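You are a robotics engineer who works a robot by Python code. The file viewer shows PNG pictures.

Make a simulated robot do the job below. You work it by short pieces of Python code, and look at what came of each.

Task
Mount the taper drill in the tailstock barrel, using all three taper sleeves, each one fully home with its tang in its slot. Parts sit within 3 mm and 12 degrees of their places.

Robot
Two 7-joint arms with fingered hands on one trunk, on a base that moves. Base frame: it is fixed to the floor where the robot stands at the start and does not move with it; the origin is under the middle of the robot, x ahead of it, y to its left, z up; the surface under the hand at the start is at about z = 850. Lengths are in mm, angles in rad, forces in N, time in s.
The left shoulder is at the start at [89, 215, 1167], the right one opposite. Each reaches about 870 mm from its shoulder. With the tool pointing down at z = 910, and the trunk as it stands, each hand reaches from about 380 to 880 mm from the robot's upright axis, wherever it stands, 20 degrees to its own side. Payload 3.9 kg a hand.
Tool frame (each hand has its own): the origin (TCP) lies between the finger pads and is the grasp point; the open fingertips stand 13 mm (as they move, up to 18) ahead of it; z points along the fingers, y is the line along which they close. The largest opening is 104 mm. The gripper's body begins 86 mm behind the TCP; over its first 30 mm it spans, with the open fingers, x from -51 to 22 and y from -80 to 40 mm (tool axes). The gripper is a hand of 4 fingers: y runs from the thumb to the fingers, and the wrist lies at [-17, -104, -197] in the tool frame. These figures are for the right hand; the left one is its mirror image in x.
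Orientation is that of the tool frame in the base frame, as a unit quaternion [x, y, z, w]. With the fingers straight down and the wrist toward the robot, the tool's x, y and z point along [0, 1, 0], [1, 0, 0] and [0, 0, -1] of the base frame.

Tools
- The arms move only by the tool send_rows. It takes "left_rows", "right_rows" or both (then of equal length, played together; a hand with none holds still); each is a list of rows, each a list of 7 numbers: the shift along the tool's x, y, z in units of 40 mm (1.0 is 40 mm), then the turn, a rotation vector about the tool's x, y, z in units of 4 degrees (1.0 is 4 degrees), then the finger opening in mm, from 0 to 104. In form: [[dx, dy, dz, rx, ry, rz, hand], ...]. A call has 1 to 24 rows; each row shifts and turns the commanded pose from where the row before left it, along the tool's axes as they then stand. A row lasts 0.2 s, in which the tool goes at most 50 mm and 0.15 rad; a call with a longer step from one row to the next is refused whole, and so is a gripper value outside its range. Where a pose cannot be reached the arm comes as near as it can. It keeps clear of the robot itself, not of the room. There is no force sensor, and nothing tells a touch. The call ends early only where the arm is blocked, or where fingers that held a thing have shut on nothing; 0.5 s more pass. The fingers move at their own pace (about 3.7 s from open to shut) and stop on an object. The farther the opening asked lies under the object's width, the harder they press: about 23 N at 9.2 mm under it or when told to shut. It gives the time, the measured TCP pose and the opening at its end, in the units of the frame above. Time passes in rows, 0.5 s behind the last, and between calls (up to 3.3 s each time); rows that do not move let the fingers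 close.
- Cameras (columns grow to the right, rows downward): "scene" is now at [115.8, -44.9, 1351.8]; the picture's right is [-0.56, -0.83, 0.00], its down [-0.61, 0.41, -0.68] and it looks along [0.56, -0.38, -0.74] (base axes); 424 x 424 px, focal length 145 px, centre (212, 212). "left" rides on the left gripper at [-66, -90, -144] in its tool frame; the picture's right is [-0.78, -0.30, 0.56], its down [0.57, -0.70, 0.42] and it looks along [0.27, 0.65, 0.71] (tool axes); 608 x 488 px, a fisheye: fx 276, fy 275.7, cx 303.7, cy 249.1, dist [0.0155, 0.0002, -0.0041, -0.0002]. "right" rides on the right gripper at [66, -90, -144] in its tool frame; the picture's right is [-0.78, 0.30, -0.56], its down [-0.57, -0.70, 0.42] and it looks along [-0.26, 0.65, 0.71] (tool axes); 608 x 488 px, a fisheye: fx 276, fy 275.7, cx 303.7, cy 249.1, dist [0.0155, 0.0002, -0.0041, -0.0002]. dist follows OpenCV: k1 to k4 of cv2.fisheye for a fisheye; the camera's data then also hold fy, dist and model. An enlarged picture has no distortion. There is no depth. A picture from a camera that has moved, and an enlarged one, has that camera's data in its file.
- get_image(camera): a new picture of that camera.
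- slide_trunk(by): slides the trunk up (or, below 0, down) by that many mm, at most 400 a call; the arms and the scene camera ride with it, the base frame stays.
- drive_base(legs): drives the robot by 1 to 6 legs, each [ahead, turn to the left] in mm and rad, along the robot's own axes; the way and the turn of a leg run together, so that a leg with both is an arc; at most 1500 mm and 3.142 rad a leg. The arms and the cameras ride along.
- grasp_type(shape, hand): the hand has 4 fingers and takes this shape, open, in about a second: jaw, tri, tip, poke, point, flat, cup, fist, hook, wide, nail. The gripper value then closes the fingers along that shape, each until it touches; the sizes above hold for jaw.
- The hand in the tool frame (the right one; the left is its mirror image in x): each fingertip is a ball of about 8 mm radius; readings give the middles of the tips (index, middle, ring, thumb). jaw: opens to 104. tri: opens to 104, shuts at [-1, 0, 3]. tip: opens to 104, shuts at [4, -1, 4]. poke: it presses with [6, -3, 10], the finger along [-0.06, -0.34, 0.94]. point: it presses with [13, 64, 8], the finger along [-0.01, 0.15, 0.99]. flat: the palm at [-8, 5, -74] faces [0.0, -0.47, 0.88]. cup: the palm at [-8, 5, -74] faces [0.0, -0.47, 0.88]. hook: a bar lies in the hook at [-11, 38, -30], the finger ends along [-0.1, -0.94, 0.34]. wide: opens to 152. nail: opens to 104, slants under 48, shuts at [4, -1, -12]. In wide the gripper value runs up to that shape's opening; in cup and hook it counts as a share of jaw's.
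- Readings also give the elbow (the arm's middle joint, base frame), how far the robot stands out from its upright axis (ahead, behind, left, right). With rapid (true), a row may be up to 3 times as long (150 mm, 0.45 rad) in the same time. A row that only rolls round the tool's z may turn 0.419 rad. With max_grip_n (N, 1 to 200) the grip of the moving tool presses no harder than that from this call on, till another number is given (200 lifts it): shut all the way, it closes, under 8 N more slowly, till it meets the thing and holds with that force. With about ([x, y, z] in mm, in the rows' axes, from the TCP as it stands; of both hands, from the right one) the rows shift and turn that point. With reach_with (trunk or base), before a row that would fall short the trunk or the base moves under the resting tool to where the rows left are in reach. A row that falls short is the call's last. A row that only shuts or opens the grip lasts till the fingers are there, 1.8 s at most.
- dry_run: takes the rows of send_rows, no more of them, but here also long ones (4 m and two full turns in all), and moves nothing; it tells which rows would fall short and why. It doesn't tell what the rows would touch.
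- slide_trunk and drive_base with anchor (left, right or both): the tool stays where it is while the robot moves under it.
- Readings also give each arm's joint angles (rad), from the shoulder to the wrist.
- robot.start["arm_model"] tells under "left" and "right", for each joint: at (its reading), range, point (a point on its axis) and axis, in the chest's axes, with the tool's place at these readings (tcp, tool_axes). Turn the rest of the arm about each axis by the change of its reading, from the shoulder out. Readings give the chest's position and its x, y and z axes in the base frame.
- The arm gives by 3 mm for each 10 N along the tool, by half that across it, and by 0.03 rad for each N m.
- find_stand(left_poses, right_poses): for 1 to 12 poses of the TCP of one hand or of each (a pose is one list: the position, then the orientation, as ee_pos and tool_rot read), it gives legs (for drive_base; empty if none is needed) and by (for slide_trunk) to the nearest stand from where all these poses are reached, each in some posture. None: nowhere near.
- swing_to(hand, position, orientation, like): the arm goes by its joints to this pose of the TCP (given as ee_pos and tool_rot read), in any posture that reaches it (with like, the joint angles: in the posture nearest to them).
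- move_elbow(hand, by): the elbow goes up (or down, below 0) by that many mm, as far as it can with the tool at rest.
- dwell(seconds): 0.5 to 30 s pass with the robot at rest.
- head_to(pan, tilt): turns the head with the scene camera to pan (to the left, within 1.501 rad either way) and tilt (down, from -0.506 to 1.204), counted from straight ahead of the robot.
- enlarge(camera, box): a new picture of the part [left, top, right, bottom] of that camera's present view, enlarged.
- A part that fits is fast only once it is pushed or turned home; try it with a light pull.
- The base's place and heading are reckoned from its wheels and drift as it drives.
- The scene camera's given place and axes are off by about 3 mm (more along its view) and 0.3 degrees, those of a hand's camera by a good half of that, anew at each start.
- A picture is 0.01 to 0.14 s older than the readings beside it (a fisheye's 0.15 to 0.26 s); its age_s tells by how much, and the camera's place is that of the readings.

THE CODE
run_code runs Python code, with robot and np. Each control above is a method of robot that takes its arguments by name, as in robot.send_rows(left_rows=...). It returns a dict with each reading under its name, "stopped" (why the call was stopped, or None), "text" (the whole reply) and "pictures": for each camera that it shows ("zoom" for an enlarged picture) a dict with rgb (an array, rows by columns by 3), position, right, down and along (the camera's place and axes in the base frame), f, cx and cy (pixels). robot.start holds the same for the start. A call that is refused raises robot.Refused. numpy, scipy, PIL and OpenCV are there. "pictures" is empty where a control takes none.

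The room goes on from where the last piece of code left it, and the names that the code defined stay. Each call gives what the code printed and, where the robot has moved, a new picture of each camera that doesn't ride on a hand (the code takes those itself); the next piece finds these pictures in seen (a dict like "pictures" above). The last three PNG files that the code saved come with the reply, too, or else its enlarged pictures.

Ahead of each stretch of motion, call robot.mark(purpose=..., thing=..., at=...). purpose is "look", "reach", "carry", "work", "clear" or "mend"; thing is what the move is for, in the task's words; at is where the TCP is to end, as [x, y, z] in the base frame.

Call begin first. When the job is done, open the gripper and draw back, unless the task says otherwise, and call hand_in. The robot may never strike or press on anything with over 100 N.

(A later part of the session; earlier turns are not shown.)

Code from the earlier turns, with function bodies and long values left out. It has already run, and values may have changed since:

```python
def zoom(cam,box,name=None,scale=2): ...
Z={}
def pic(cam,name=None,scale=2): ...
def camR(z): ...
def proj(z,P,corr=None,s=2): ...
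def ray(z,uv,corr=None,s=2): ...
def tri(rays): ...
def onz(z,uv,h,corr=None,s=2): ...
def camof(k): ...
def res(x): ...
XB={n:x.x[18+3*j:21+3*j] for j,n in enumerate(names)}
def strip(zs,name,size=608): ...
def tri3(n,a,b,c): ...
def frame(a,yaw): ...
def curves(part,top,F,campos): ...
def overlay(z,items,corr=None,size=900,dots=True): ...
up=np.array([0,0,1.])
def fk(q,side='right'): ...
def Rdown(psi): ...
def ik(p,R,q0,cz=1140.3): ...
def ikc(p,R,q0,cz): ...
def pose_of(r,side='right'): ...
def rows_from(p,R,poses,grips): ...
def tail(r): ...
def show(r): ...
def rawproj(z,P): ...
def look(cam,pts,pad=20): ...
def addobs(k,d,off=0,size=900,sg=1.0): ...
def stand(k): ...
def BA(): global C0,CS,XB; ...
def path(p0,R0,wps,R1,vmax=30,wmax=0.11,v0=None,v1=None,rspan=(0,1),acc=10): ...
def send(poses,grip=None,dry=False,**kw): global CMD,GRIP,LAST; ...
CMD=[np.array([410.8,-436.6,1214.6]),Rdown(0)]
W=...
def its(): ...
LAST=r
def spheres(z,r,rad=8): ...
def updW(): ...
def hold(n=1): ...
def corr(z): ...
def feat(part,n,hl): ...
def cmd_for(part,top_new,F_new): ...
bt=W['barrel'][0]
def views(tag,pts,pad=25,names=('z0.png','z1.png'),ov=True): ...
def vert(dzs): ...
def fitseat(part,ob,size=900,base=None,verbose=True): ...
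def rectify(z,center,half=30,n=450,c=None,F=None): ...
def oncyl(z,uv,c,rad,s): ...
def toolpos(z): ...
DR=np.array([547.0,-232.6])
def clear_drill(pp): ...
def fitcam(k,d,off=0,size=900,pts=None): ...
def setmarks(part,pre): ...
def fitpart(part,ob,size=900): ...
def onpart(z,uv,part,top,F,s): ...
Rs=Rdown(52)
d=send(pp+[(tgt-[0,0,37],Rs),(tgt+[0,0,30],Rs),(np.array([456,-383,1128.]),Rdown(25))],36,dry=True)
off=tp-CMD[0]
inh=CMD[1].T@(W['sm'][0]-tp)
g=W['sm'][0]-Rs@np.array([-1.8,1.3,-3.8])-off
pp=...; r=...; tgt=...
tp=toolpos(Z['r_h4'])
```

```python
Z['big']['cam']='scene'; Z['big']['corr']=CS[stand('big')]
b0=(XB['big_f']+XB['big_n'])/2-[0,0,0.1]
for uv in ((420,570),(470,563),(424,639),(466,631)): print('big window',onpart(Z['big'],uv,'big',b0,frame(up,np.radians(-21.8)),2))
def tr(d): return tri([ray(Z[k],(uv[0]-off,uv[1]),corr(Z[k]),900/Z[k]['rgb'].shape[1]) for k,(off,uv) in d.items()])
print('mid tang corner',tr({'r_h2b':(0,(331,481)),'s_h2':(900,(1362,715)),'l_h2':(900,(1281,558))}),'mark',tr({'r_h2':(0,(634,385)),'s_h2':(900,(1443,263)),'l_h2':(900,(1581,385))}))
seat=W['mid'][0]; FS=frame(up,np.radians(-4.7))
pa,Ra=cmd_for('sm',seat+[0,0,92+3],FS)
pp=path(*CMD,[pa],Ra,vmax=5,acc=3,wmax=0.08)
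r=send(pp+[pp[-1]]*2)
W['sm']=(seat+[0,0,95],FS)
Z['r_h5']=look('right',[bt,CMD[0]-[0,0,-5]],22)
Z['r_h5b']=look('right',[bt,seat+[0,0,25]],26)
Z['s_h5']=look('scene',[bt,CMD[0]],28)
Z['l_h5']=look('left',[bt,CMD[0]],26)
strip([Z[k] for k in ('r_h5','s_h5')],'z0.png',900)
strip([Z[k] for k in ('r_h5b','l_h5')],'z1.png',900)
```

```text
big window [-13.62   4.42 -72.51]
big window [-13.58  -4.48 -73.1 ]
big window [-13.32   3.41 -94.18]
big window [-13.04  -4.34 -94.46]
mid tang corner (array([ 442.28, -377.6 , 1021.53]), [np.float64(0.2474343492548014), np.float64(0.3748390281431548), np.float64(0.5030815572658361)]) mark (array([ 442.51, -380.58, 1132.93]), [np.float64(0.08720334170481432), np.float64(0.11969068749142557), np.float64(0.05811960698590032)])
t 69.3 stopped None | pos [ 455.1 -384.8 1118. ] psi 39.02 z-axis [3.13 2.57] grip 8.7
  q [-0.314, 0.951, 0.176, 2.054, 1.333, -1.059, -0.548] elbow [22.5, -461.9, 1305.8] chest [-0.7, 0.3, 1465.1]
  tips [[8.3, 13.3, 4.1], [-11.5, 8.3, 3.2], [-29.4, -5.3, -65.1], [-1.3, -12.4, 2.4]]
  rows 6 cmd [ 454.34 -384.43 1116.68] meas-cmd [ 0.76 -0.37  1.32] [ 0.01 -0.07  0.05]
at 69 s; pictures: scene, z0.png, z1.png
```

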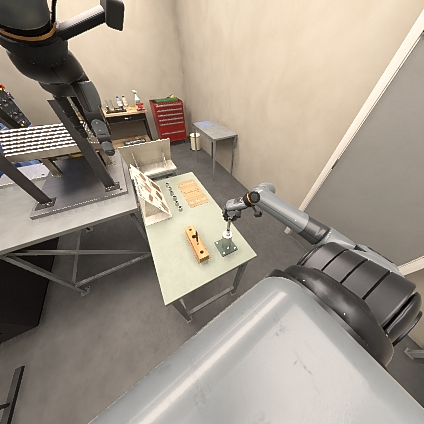

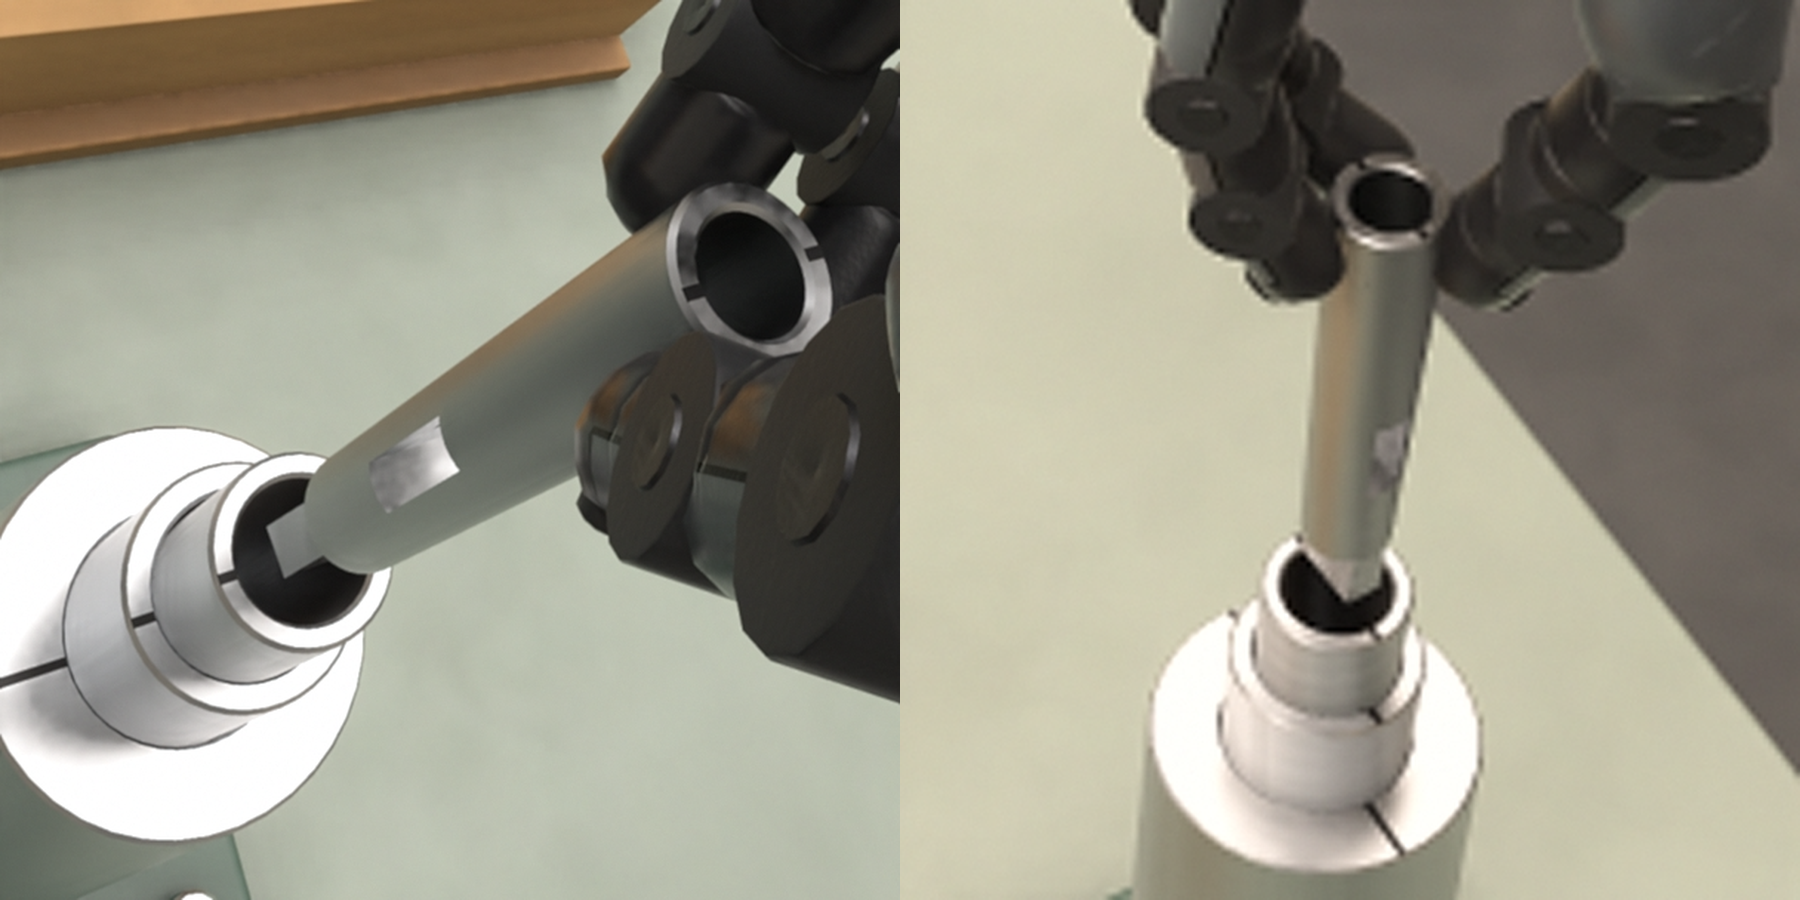

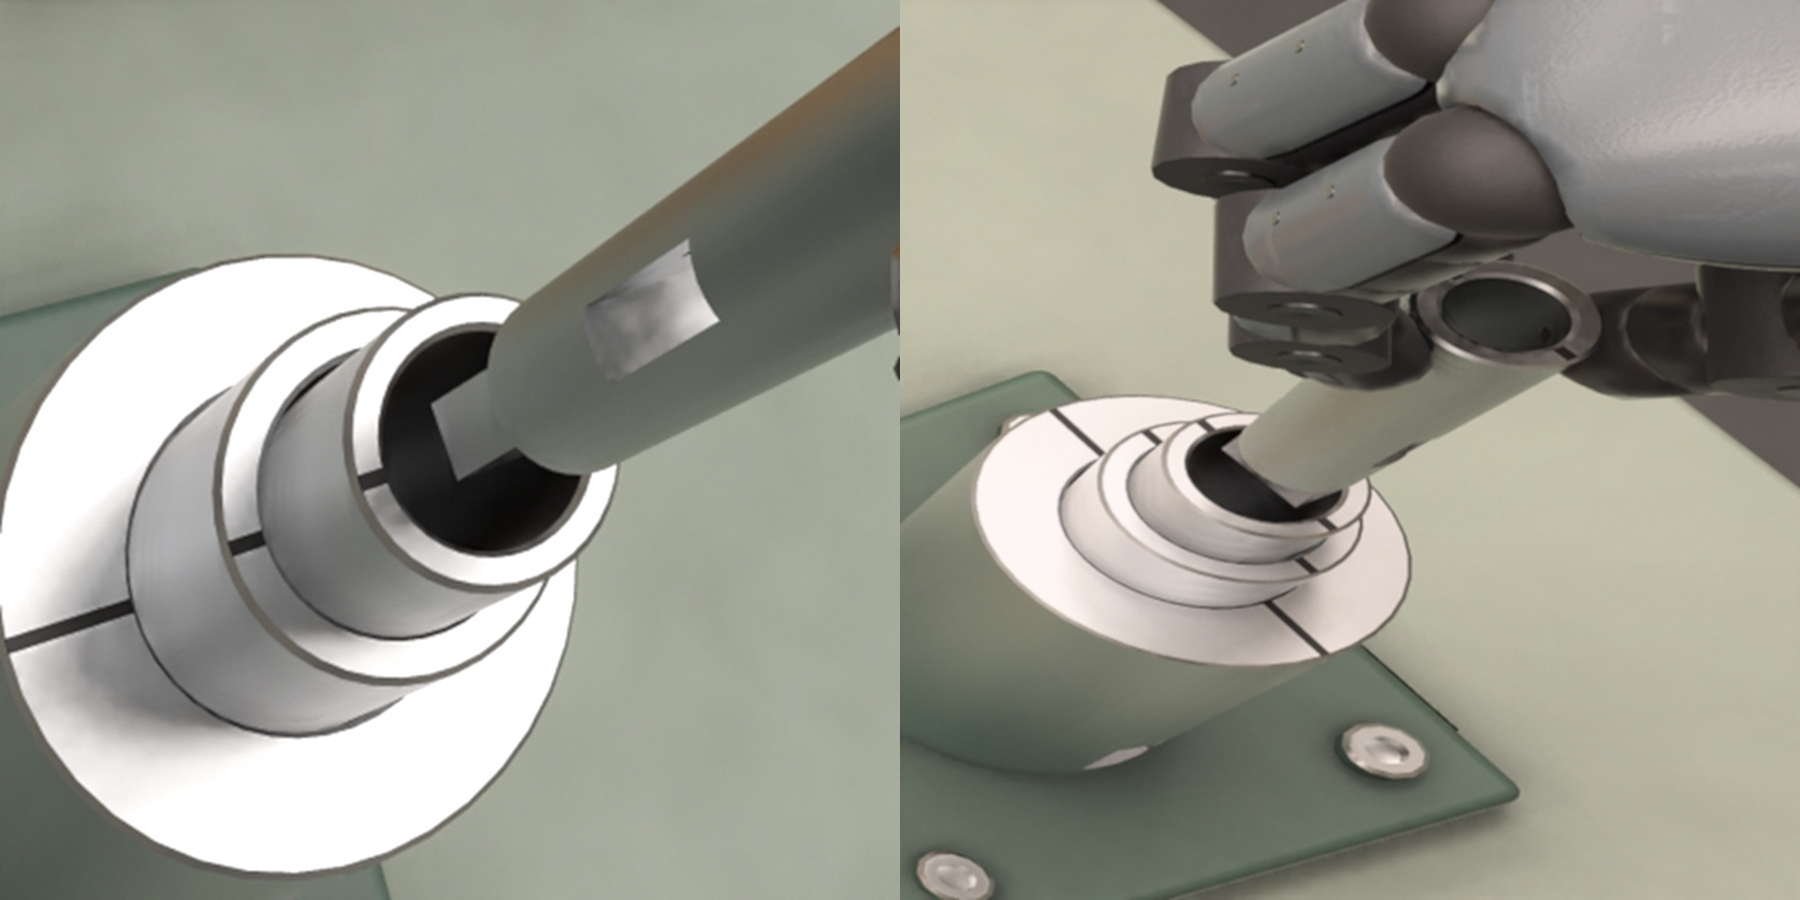

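```python
fitpart('sm',{'r_h5':(0,dict(mf=(815,253),mn=(693,291))),
 'r_h5b':(0,dict(tnl=(430,405),tnr=(457,480),Mn=(373,480),Bn=(246,543),bar_ni=(132,606),bar_no=(7,646))),
 's_h5':(900,dict(mf=(1361,168),mn=(1422,233),tnl=(1349,602),tnr=(1378,587),Mn=(1376,632),Bn=(1376,714),bar_ni=(1368,804),bar_no=(1403,853))),
 'l_h5':(900,dict(mn=(1565,353),tnl=(1296,507),tfl=(1222,449),Mf=(1207,426),Mn=(1327,524),Bf=(1152,437),Bn=(1307,565),bar_fo=(1053,410),bar_no=(1326,654),boltB=(955,876),boltC=(1385,750)))})
top,F=W['sm']; err=(top-F[:,2]*92-seat)[:2]
print('err',err)
if np.linalg.norm(err)<2.0:
    pa,Ra=cmd_for('sm',seat+[0,0,91],FS)
    pb,Rb=cmd_for('sm',seat+[0,0,35],FS)
    pc,Rc=cmd_for('sm',seat+[0,0,22],FS)
    pp=path(*CMD,[pa],Ra,vmax=4,acc=3,v1=4)+path(pa,Ra,[pb],Rb,vmax=12,acc=4,v0=5,v1=5)+path(pb,Rb,[pc],Rc,vmax=4,acc=3,v0=4)
    r=send(pp+[pp[-1]])
    W['sm']=(seat+[0,0,22],FS)
    views('k1',[seat+[0,0,25],bt-[0,0,115]],32,ov=False); print(r['chest axes'])
```

```text
resid [-0.6  0.7 -1.7 -2.4  0.9  1.1 -1.  -0.1  1.8  0.6 -0.7 -3.8  0.5 -0.2 -1.6  1.8  0.4  0.9 -0.2  1.   0.1  1.   0.5 -0.6  0.9 -0.1  0.5  1.7 -1.5 -0.9  0.2
  0.3 -0.9 -2.3  2.3  1.   0.  -0.2 -0.4 -0.1 -0.6 -0.9  0.4 -0.6 -0.3  1.1 -0.1  0.8] hl 6.2
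top [ 456.25 -382.83 1125.16] bottom [ 455.83 -382.61 1033.16] tilt deg [ 0.26 -0.13] yaw -3.17 sd [0.16 0.16 0.22] [0.08 0.09 0.42]
err [-0.48  0.41]
t 72.0 stopped None | pos [ 455.7 -383.7 1042.4] psi 37.65 z-axis [3.42 2.28] grip 9.8
  q [-0.29, 0.867, 0.037, 1.923, 1.244, -0.935, -0.637] elbow [21.5, -442.9, 1280.3] chest [-0.8, 0.4, 1465.1]
  tips [[8.3, 13.1, 3.6], [-11.5, 8.3, 3.2], [-29.4, -5.3, -65.1], [-1.3, -12.4, 2.4]]
  rows 13 cmd [ 454.41 -384.6  1041.52] meas-cmd [1.29 0.9  0.88] [-0.07 -0.05  0.18]
[[1.0, 0.0, -0.0002], [0.0, 1.0, 0.0003], [0.0002, -0.0003, 1.0]]
at 72 s; pictures: scene, z0.png, z1.png
```

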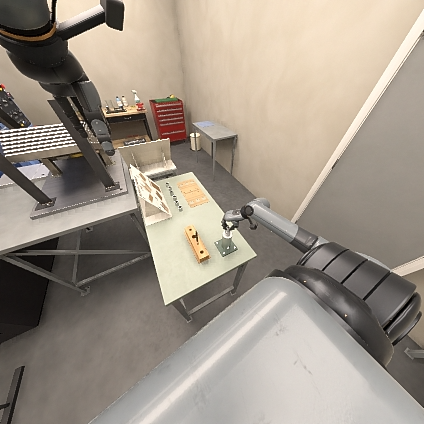

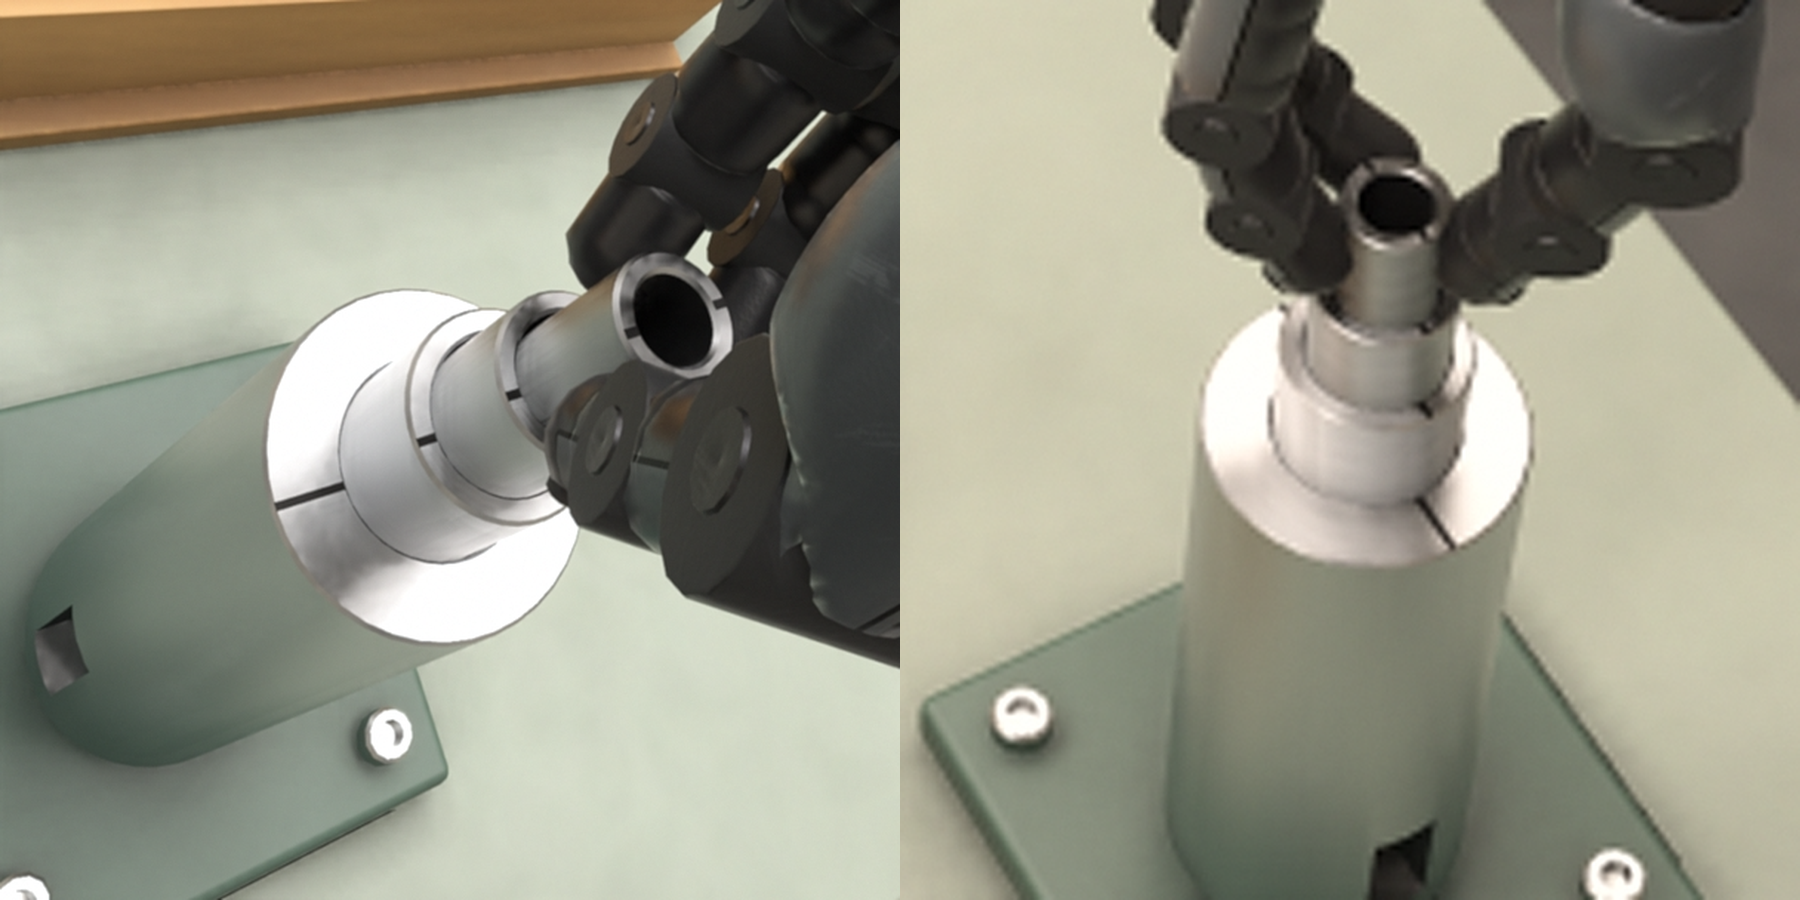

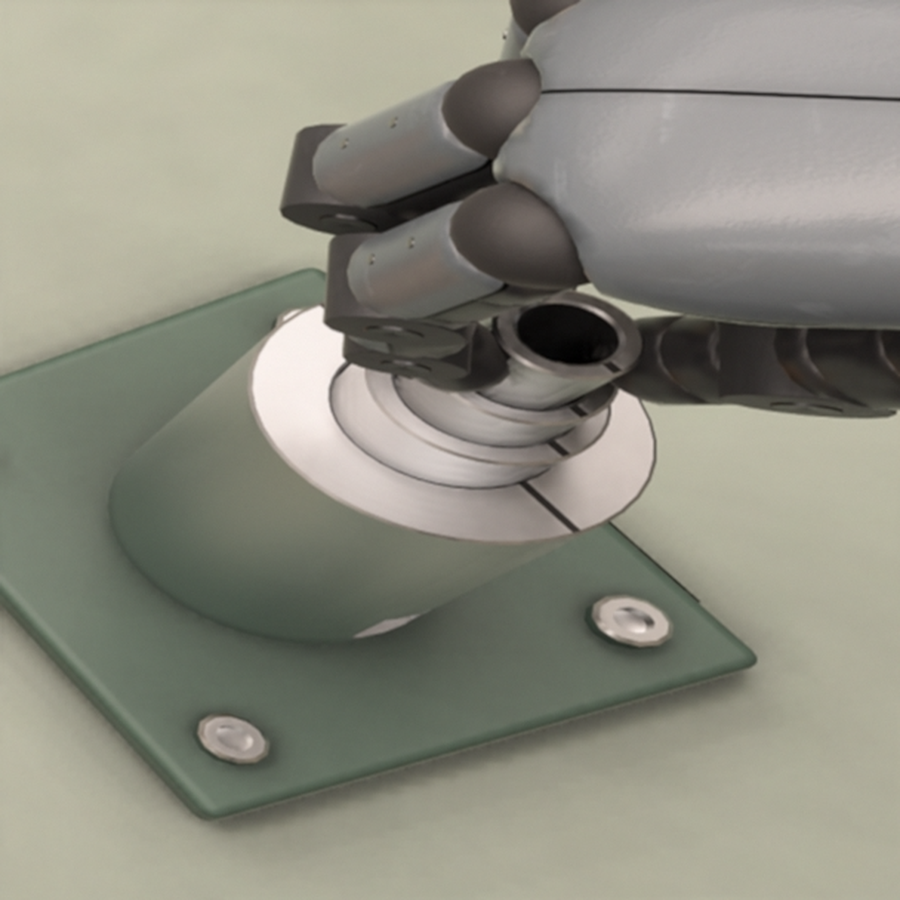

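```python
t,F=fitseat('sm',{'r_k1':(0,dict(mf=(722,302),mn=(632,331),bar_no=(277,506),bar_ni=(344,487),boltC=(388,735))),
 's_k1':(900,dict(mf=(1371,173),mn=(1425,234),bar_no=(1454,548),bar_ni=(1419,499),boltA=(1022,715),boltC=(1614,878))),
 'l_k1':(0,dict(mn=(612,367),bar_no=(578,531),bar_ni=(523,483),boltB=(233,738),boltC=(632,621)))},verbose=False)
gap=t[2]-seat[2]-17.4; print('to go',gap)
z_home=CMD[0][2]-gap
robot.mark(purpose='work',thing='small taper sleeve',at=[455.5,-384,1038])
r=send(vert([-(gap+7)/4]*4+[0,0,0])); print(r['chest axes'])
for c,pre in (('right','r_'),('scene','s_'),('left','l_')): Z[pre+'k2']=look(c,[seat+[0,0,25],bt-[0,0,115]],32)
if not r['stopped']:
    r=send(vert([4,2.8,1,1,0,0])); print(r['chest axes'])
for c,pre in (('right','r_'),('scene','s_'),('left','l_')): Z[pre+'k3']=look(c,[seat+[0,0,25],bt-[0,0,115]],32)
for i,pre in enumerate(('r_','s_','l_')): strip([Z[pre+'k2'],Z[pre+'k3']],f'z{i}.png',900)
```

```text
sm offset [ 0.85 -0.61 67.37] yaw -8.14 sd 0.3 0.66 rms px 35.63
to go 8.797174536890317
t 73.5 stopped None | pos [ 456.  -384.  1037.2] psi 37.78 z-axis [4.18 2.03] grip 10.9
  q [-0.284, 0.857, 0.026, 1.904, 1.243, -0.916, -0.658] elbow [23.8, -441.6, 1278.1] chest [-2.3, 1.2, 1466.2]
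  tips [[7.8, 13.2, 2.5], [-10.6, 6.5, 0.6], [-29.4, -5.3, -65.1], [-0.7, -13.4, 2.2]]
  rows 7 cmd [ 454.41 -384.6  1025.72] meas-cmd [ 1.59  0.6  11.48] [-0.33 -0.82  0.26]
[[1.0, -0.0001, 0.0013], [0.0001, 1.0, -0.0009], [-0.0013, 0.0009, 1.0]]
t 74.8 stopped None | pos [ 457.  -383.9 1038.6] psi 37.76 z-axis [3.72 2.13] grip 9.2
  q [-0.29, 0.862, 0.03, 1.913, 1.243, -0.925, -0.648] elbow [21.6, -438.8, 1278.5] chest [0.0, 0.0, 1465.8]
  tips [[7.8, 13.2, 2.5], [-11.2, 7.3, 1.9], [-29.4, -5.3, -65.1], [0.0, -12.8, 2.4]]
  rows 6 cmd [ 454.41 -384.6  1034.52] meas-cmd [2.59 0.7  4.08] [-0.23 -0.36  0.27]
[[1.0, 0.0001, 0.0], [-0.0001, 1.0, 0.0], [0.0, 0.0, 1.0]]
at 75 s; pictures: scene, z0.png, z1.png, z2.png
```

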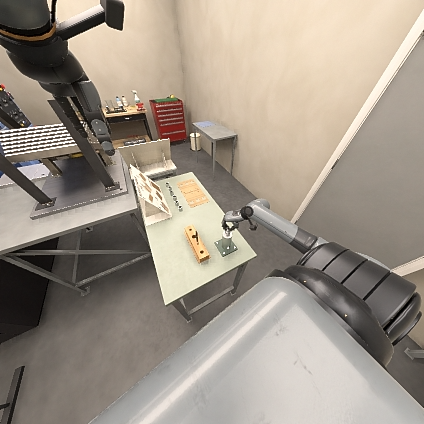

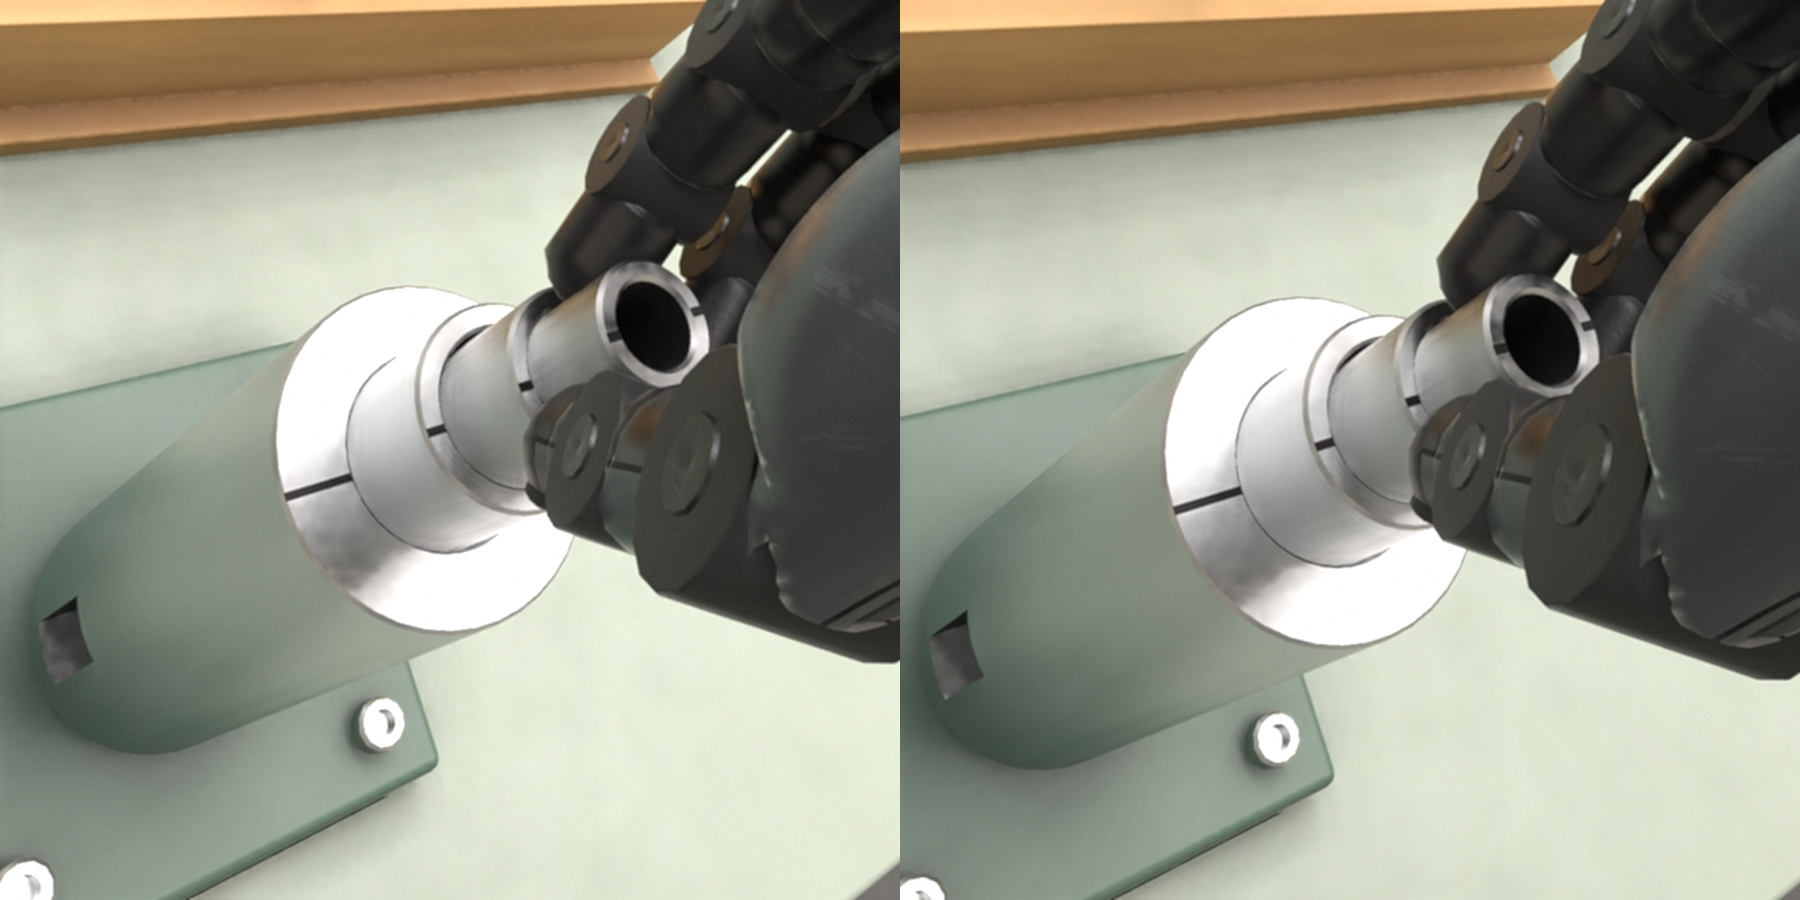

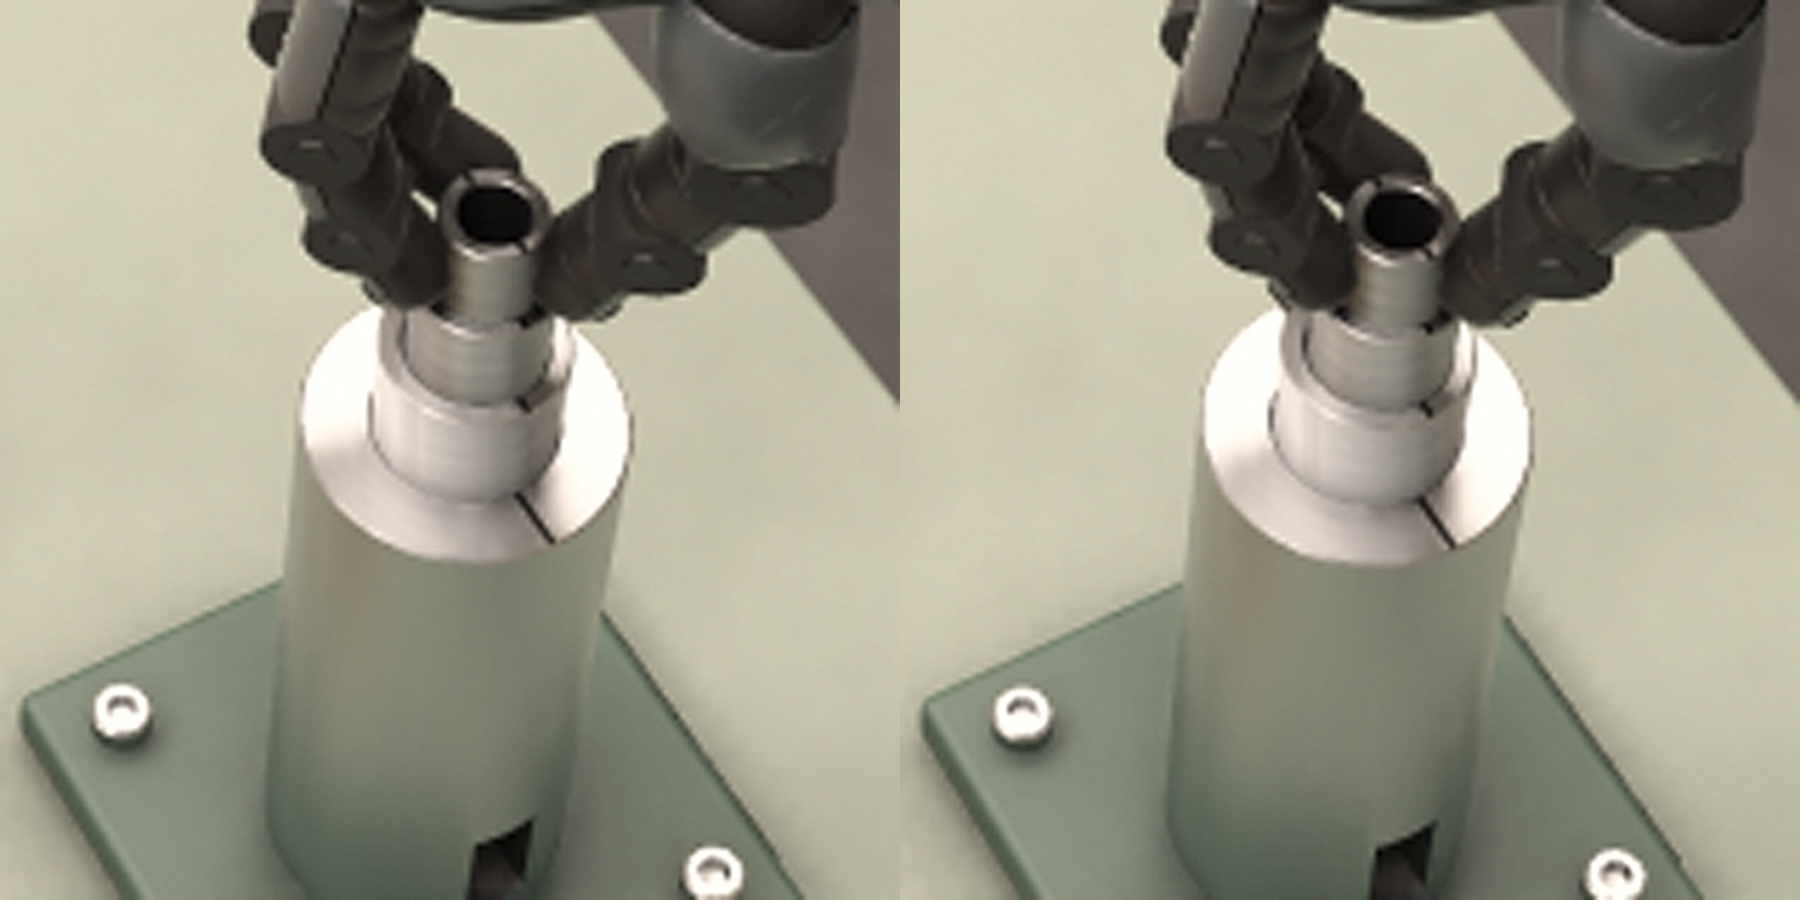

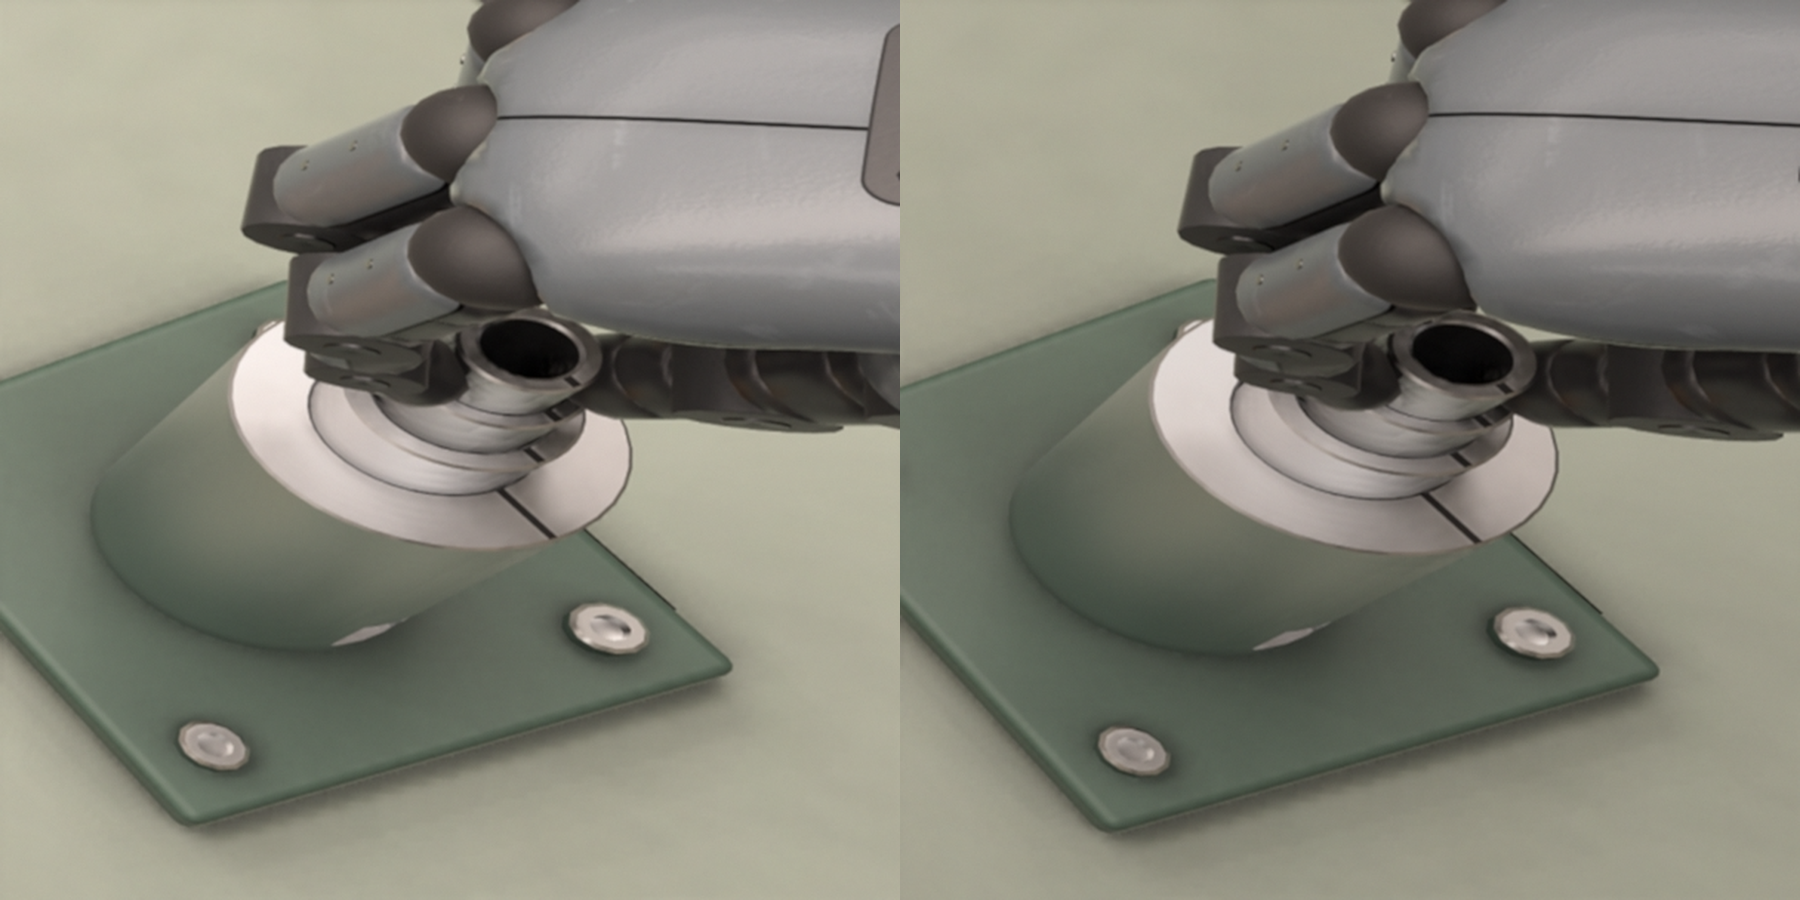

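```python
XB['boltD']=XB['boltA']+XB['boltC']-XB['boltB']
t1,_=fitseat('sm',{'r_k1':(0,dict(mf=(722,302),mn=(632,331),bar_no=(277,506),bar_ni=(344,487),boltD=(388,735))),
 's_k1':(900,dict(mf=(1371,173),mn=(1425,234),bar_no=(1454,548),bar_ni=(1419,499),boltA=(1022,715),boltC=(1614,878))),
 'l_k1':(0,dict(mn=(612,367),bar_no=(578,531),bar_ni=(523,483),boltB=(233,738),boltC=(632,621)))},verbose=False)
t3,_=fitseat('sm',{'r_k3':(900,dict(mf=(1587,326),mn=(1501,348),bar_no=(1175,511),bar_ni=(1241,492),boltD=(1276,738))),
 's_k3':(900,dict(mf=(1378,186),mn=(1427,251),bar_no=(1455,547),bar_ni=(1420,499),boltA=(1023,715),boltC=(1615,878))),
 'l_k3':(900,dict(mn=(1504,387),bar_no=(1479,542),bar_ni=(1424,494),boltB=(1134,750),boltC=(1534,632)))},verbose=False)
z_home=1041.52-(t1[2]-t3[2]); print('neutral',z_home)
d=z_home+1.5-CMD[0][2]; print(d)
if 2<d<6:
    r=send(vert([d*0.5,d*0.25,d*0.25,0,0])); print(r['chest axes'])
    for c,pre in (('right','r_'),('scene','s_'),('left','l_')): Z[pre+'k4']=look(c,[seat+[0,0,25],bt-[0,0,115]],32)
    strip([Z['r_k4'],Z['s_k4']],'z0.png',900); strip([Z['l_k4']],'z1.png',900)
```

```text
sm offset [-0.04 -0.3  62.31] yaw -3.47 sd 0.27 0.6 rms px 1.54
sm offset [-0.36 -0.42 57.88] yaw -6.50 sd 0.27 0.61 rms px 1.39
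neutral 1037.0912590821392
4.070596172886326
t 75.9 stopped None | pos [ 453.9 -383.6 1041.9] psi 37.65 z-axis [3.47 2.12] grip 9.5
  q [-0.291, 0.867, 0.035, 1.918, 1.246, -0.932, -0.642] elbow [21.4, -443.1, 1280.9] chest [0.3, -0.3, 1465.8]
  tips [[7.8, 13.2, 2.5], [-11.1, 7.5, 2.7], [-29.4, -5.3, -65.1], [0.0, -12.8, 2.4]]
  rows 5 cmd [ 454.41 -384.6  1038.59] meas-cmd [-0.51  1.    3.31] [-0.22 -0.1   0.17]
[[1.0, 0.0, -0.0002], [0.0, 1.0, 0.0002], [0.0002, -0.0002, 1.0]]
at 76 s; pictures: scene, z0.png, z1.png
```

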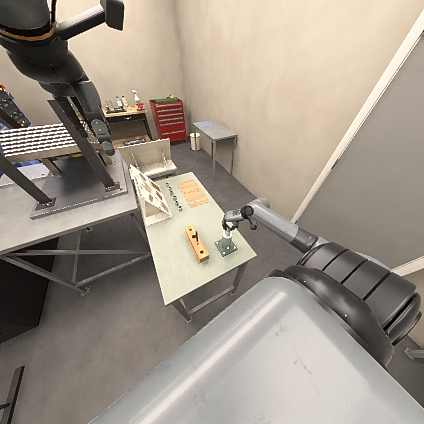

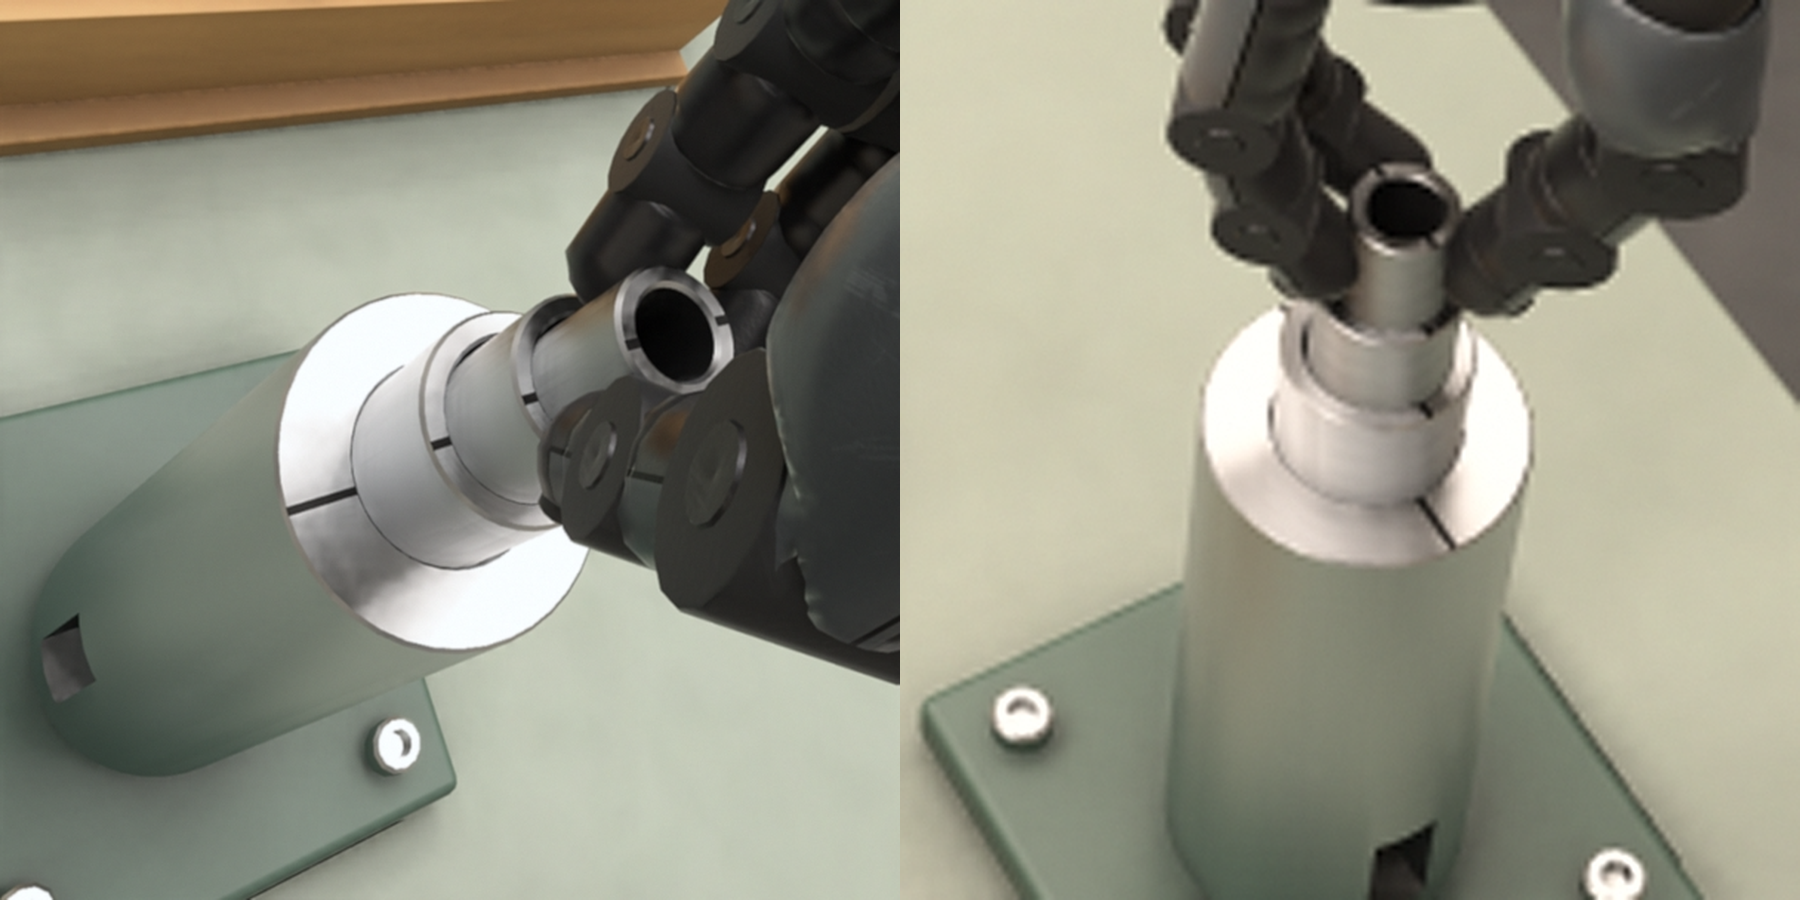

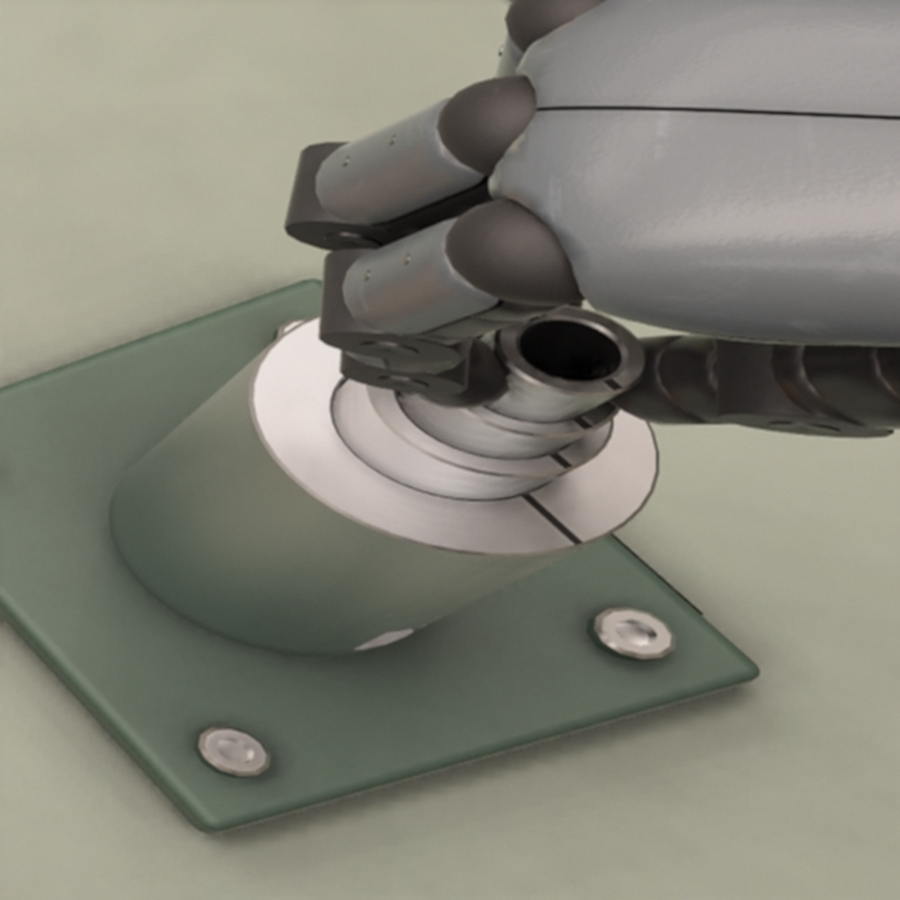

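```python
Z['s_hand']=look('scene',[CMD[0]+[0,0,95],CMD[0]],45); Z['r_hand']=look('right',[CMD[0]+[0,0,75],CMD[0]],25)
p,R=pose_of(LAST)
def drillcurves(p,R,depth,c=(-1.5,2.5)):
    th=np.linspace(0,6.283,30); out=[]
    for zz in (0,-20,-40,-50,-60,-depth+4): out.append(p+np.c_[c[0]+6.5*np.cos(th),c[1]+6.5*np.sin(th),np.full(30,zz)]@R.T)
    out.append(p+np.array([[c[0],c[1],0],[c[0],c[1],-depth]])@R.T); return out
strip([overlay(Z[k],drillcurves(p,R,70),corr(Z[k])) for k in ('r_hand','s_hand')],'z0.png',900)
strip([overlay(Z[k],drillcurves(*Z[k]['tool'],70),corr(Z[k])) for k in ('s_a3',)],'z1.png',900)
robot.mark(purpose='work',thing='small taper sleeve',at=[455.5,-384,1037])
r=send(vert([-5,-6,-5,0,0,0,6,5.5]))
robot.mark(purpose='clear',thing='small taper sleeve',at=[456,-383,1075])
r=send(hold(1),36)
def tri3(n,a,b,c):
    return tri([ray(Z[n],a,CS[stand(n)],608/424),ray(Z['r_'+n],(b[0]-608,b[1]),CS[stand('r_'+n)],1),ray(Z['l_'+n],(c[0]-1216,c[1]),CS[stand('l_'+n)],1)])
dtip=tri3('drill',(269,70),(957,138),(1522,146))[0]; dsh=tri3('drill',(326,484),(904,434),(1500,407))[0]
hd=(XB['blk_fl']+XB['blk_fr']-XB['blk_nl']-XB['blk_nr']); hd/=np.linalg.norm(hd); dhole=XB['hole']-60*hd
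print(dtip,dsh,dhole)
```

```text
t 78.0 stopped None | pos [ 454.9 -385.4 1036.4] psi 37.64 z-axis [3.26 2.48] grip 9.9
  q [-0.286, 0.864, 0.03, 1.904, 1.257, -0.929, -0.653] elbow [24.1, -441.2, 1282.0] chest [-0.1, -0.4, 1465.6]
  tips [[8.0, 17.3, 4.1], [-11.3, 2.1, -1.2], [-29.4, -5.3, -65.1], [0.9, -9.1, 1.5]]
  rows 8 cmd [ 454.41 -384.6  1034.09] meas-cmd [ 0.49 -0.8   2.31] [0.13 0.11 0.19]
t 79.5 stopped None | pos [ 455.1 -385.5 1036.3] psi 37.64 z-axis [3.26 2.48] grip 37.7
  q [-0.286, 0.864, 0.03, 1.904, 1.253, -0.929, -0.653] elbow [24.1, -441.2, 1282.0] chest [0.2, -0.2, 1465.8]
  tips [[8.7, 26.5, 4.4], [-11.0, 26.3, 3.6], [-30.0, -6.0, -54.0], [0.3, -27.4, 2.5]]
  rows 1 cmd [ 454.41 -384.6  1034.09] meas-cmd [ 0.69 -0.9   2.21] [0.13 0.11 0.19]
[ 547.38 -232.56 1026.83] [ 545.38 -231.61  922.19] [ 544.57 -230.95  898.86]
at 80 s; pictures: scene, z0.png, z1.png
```

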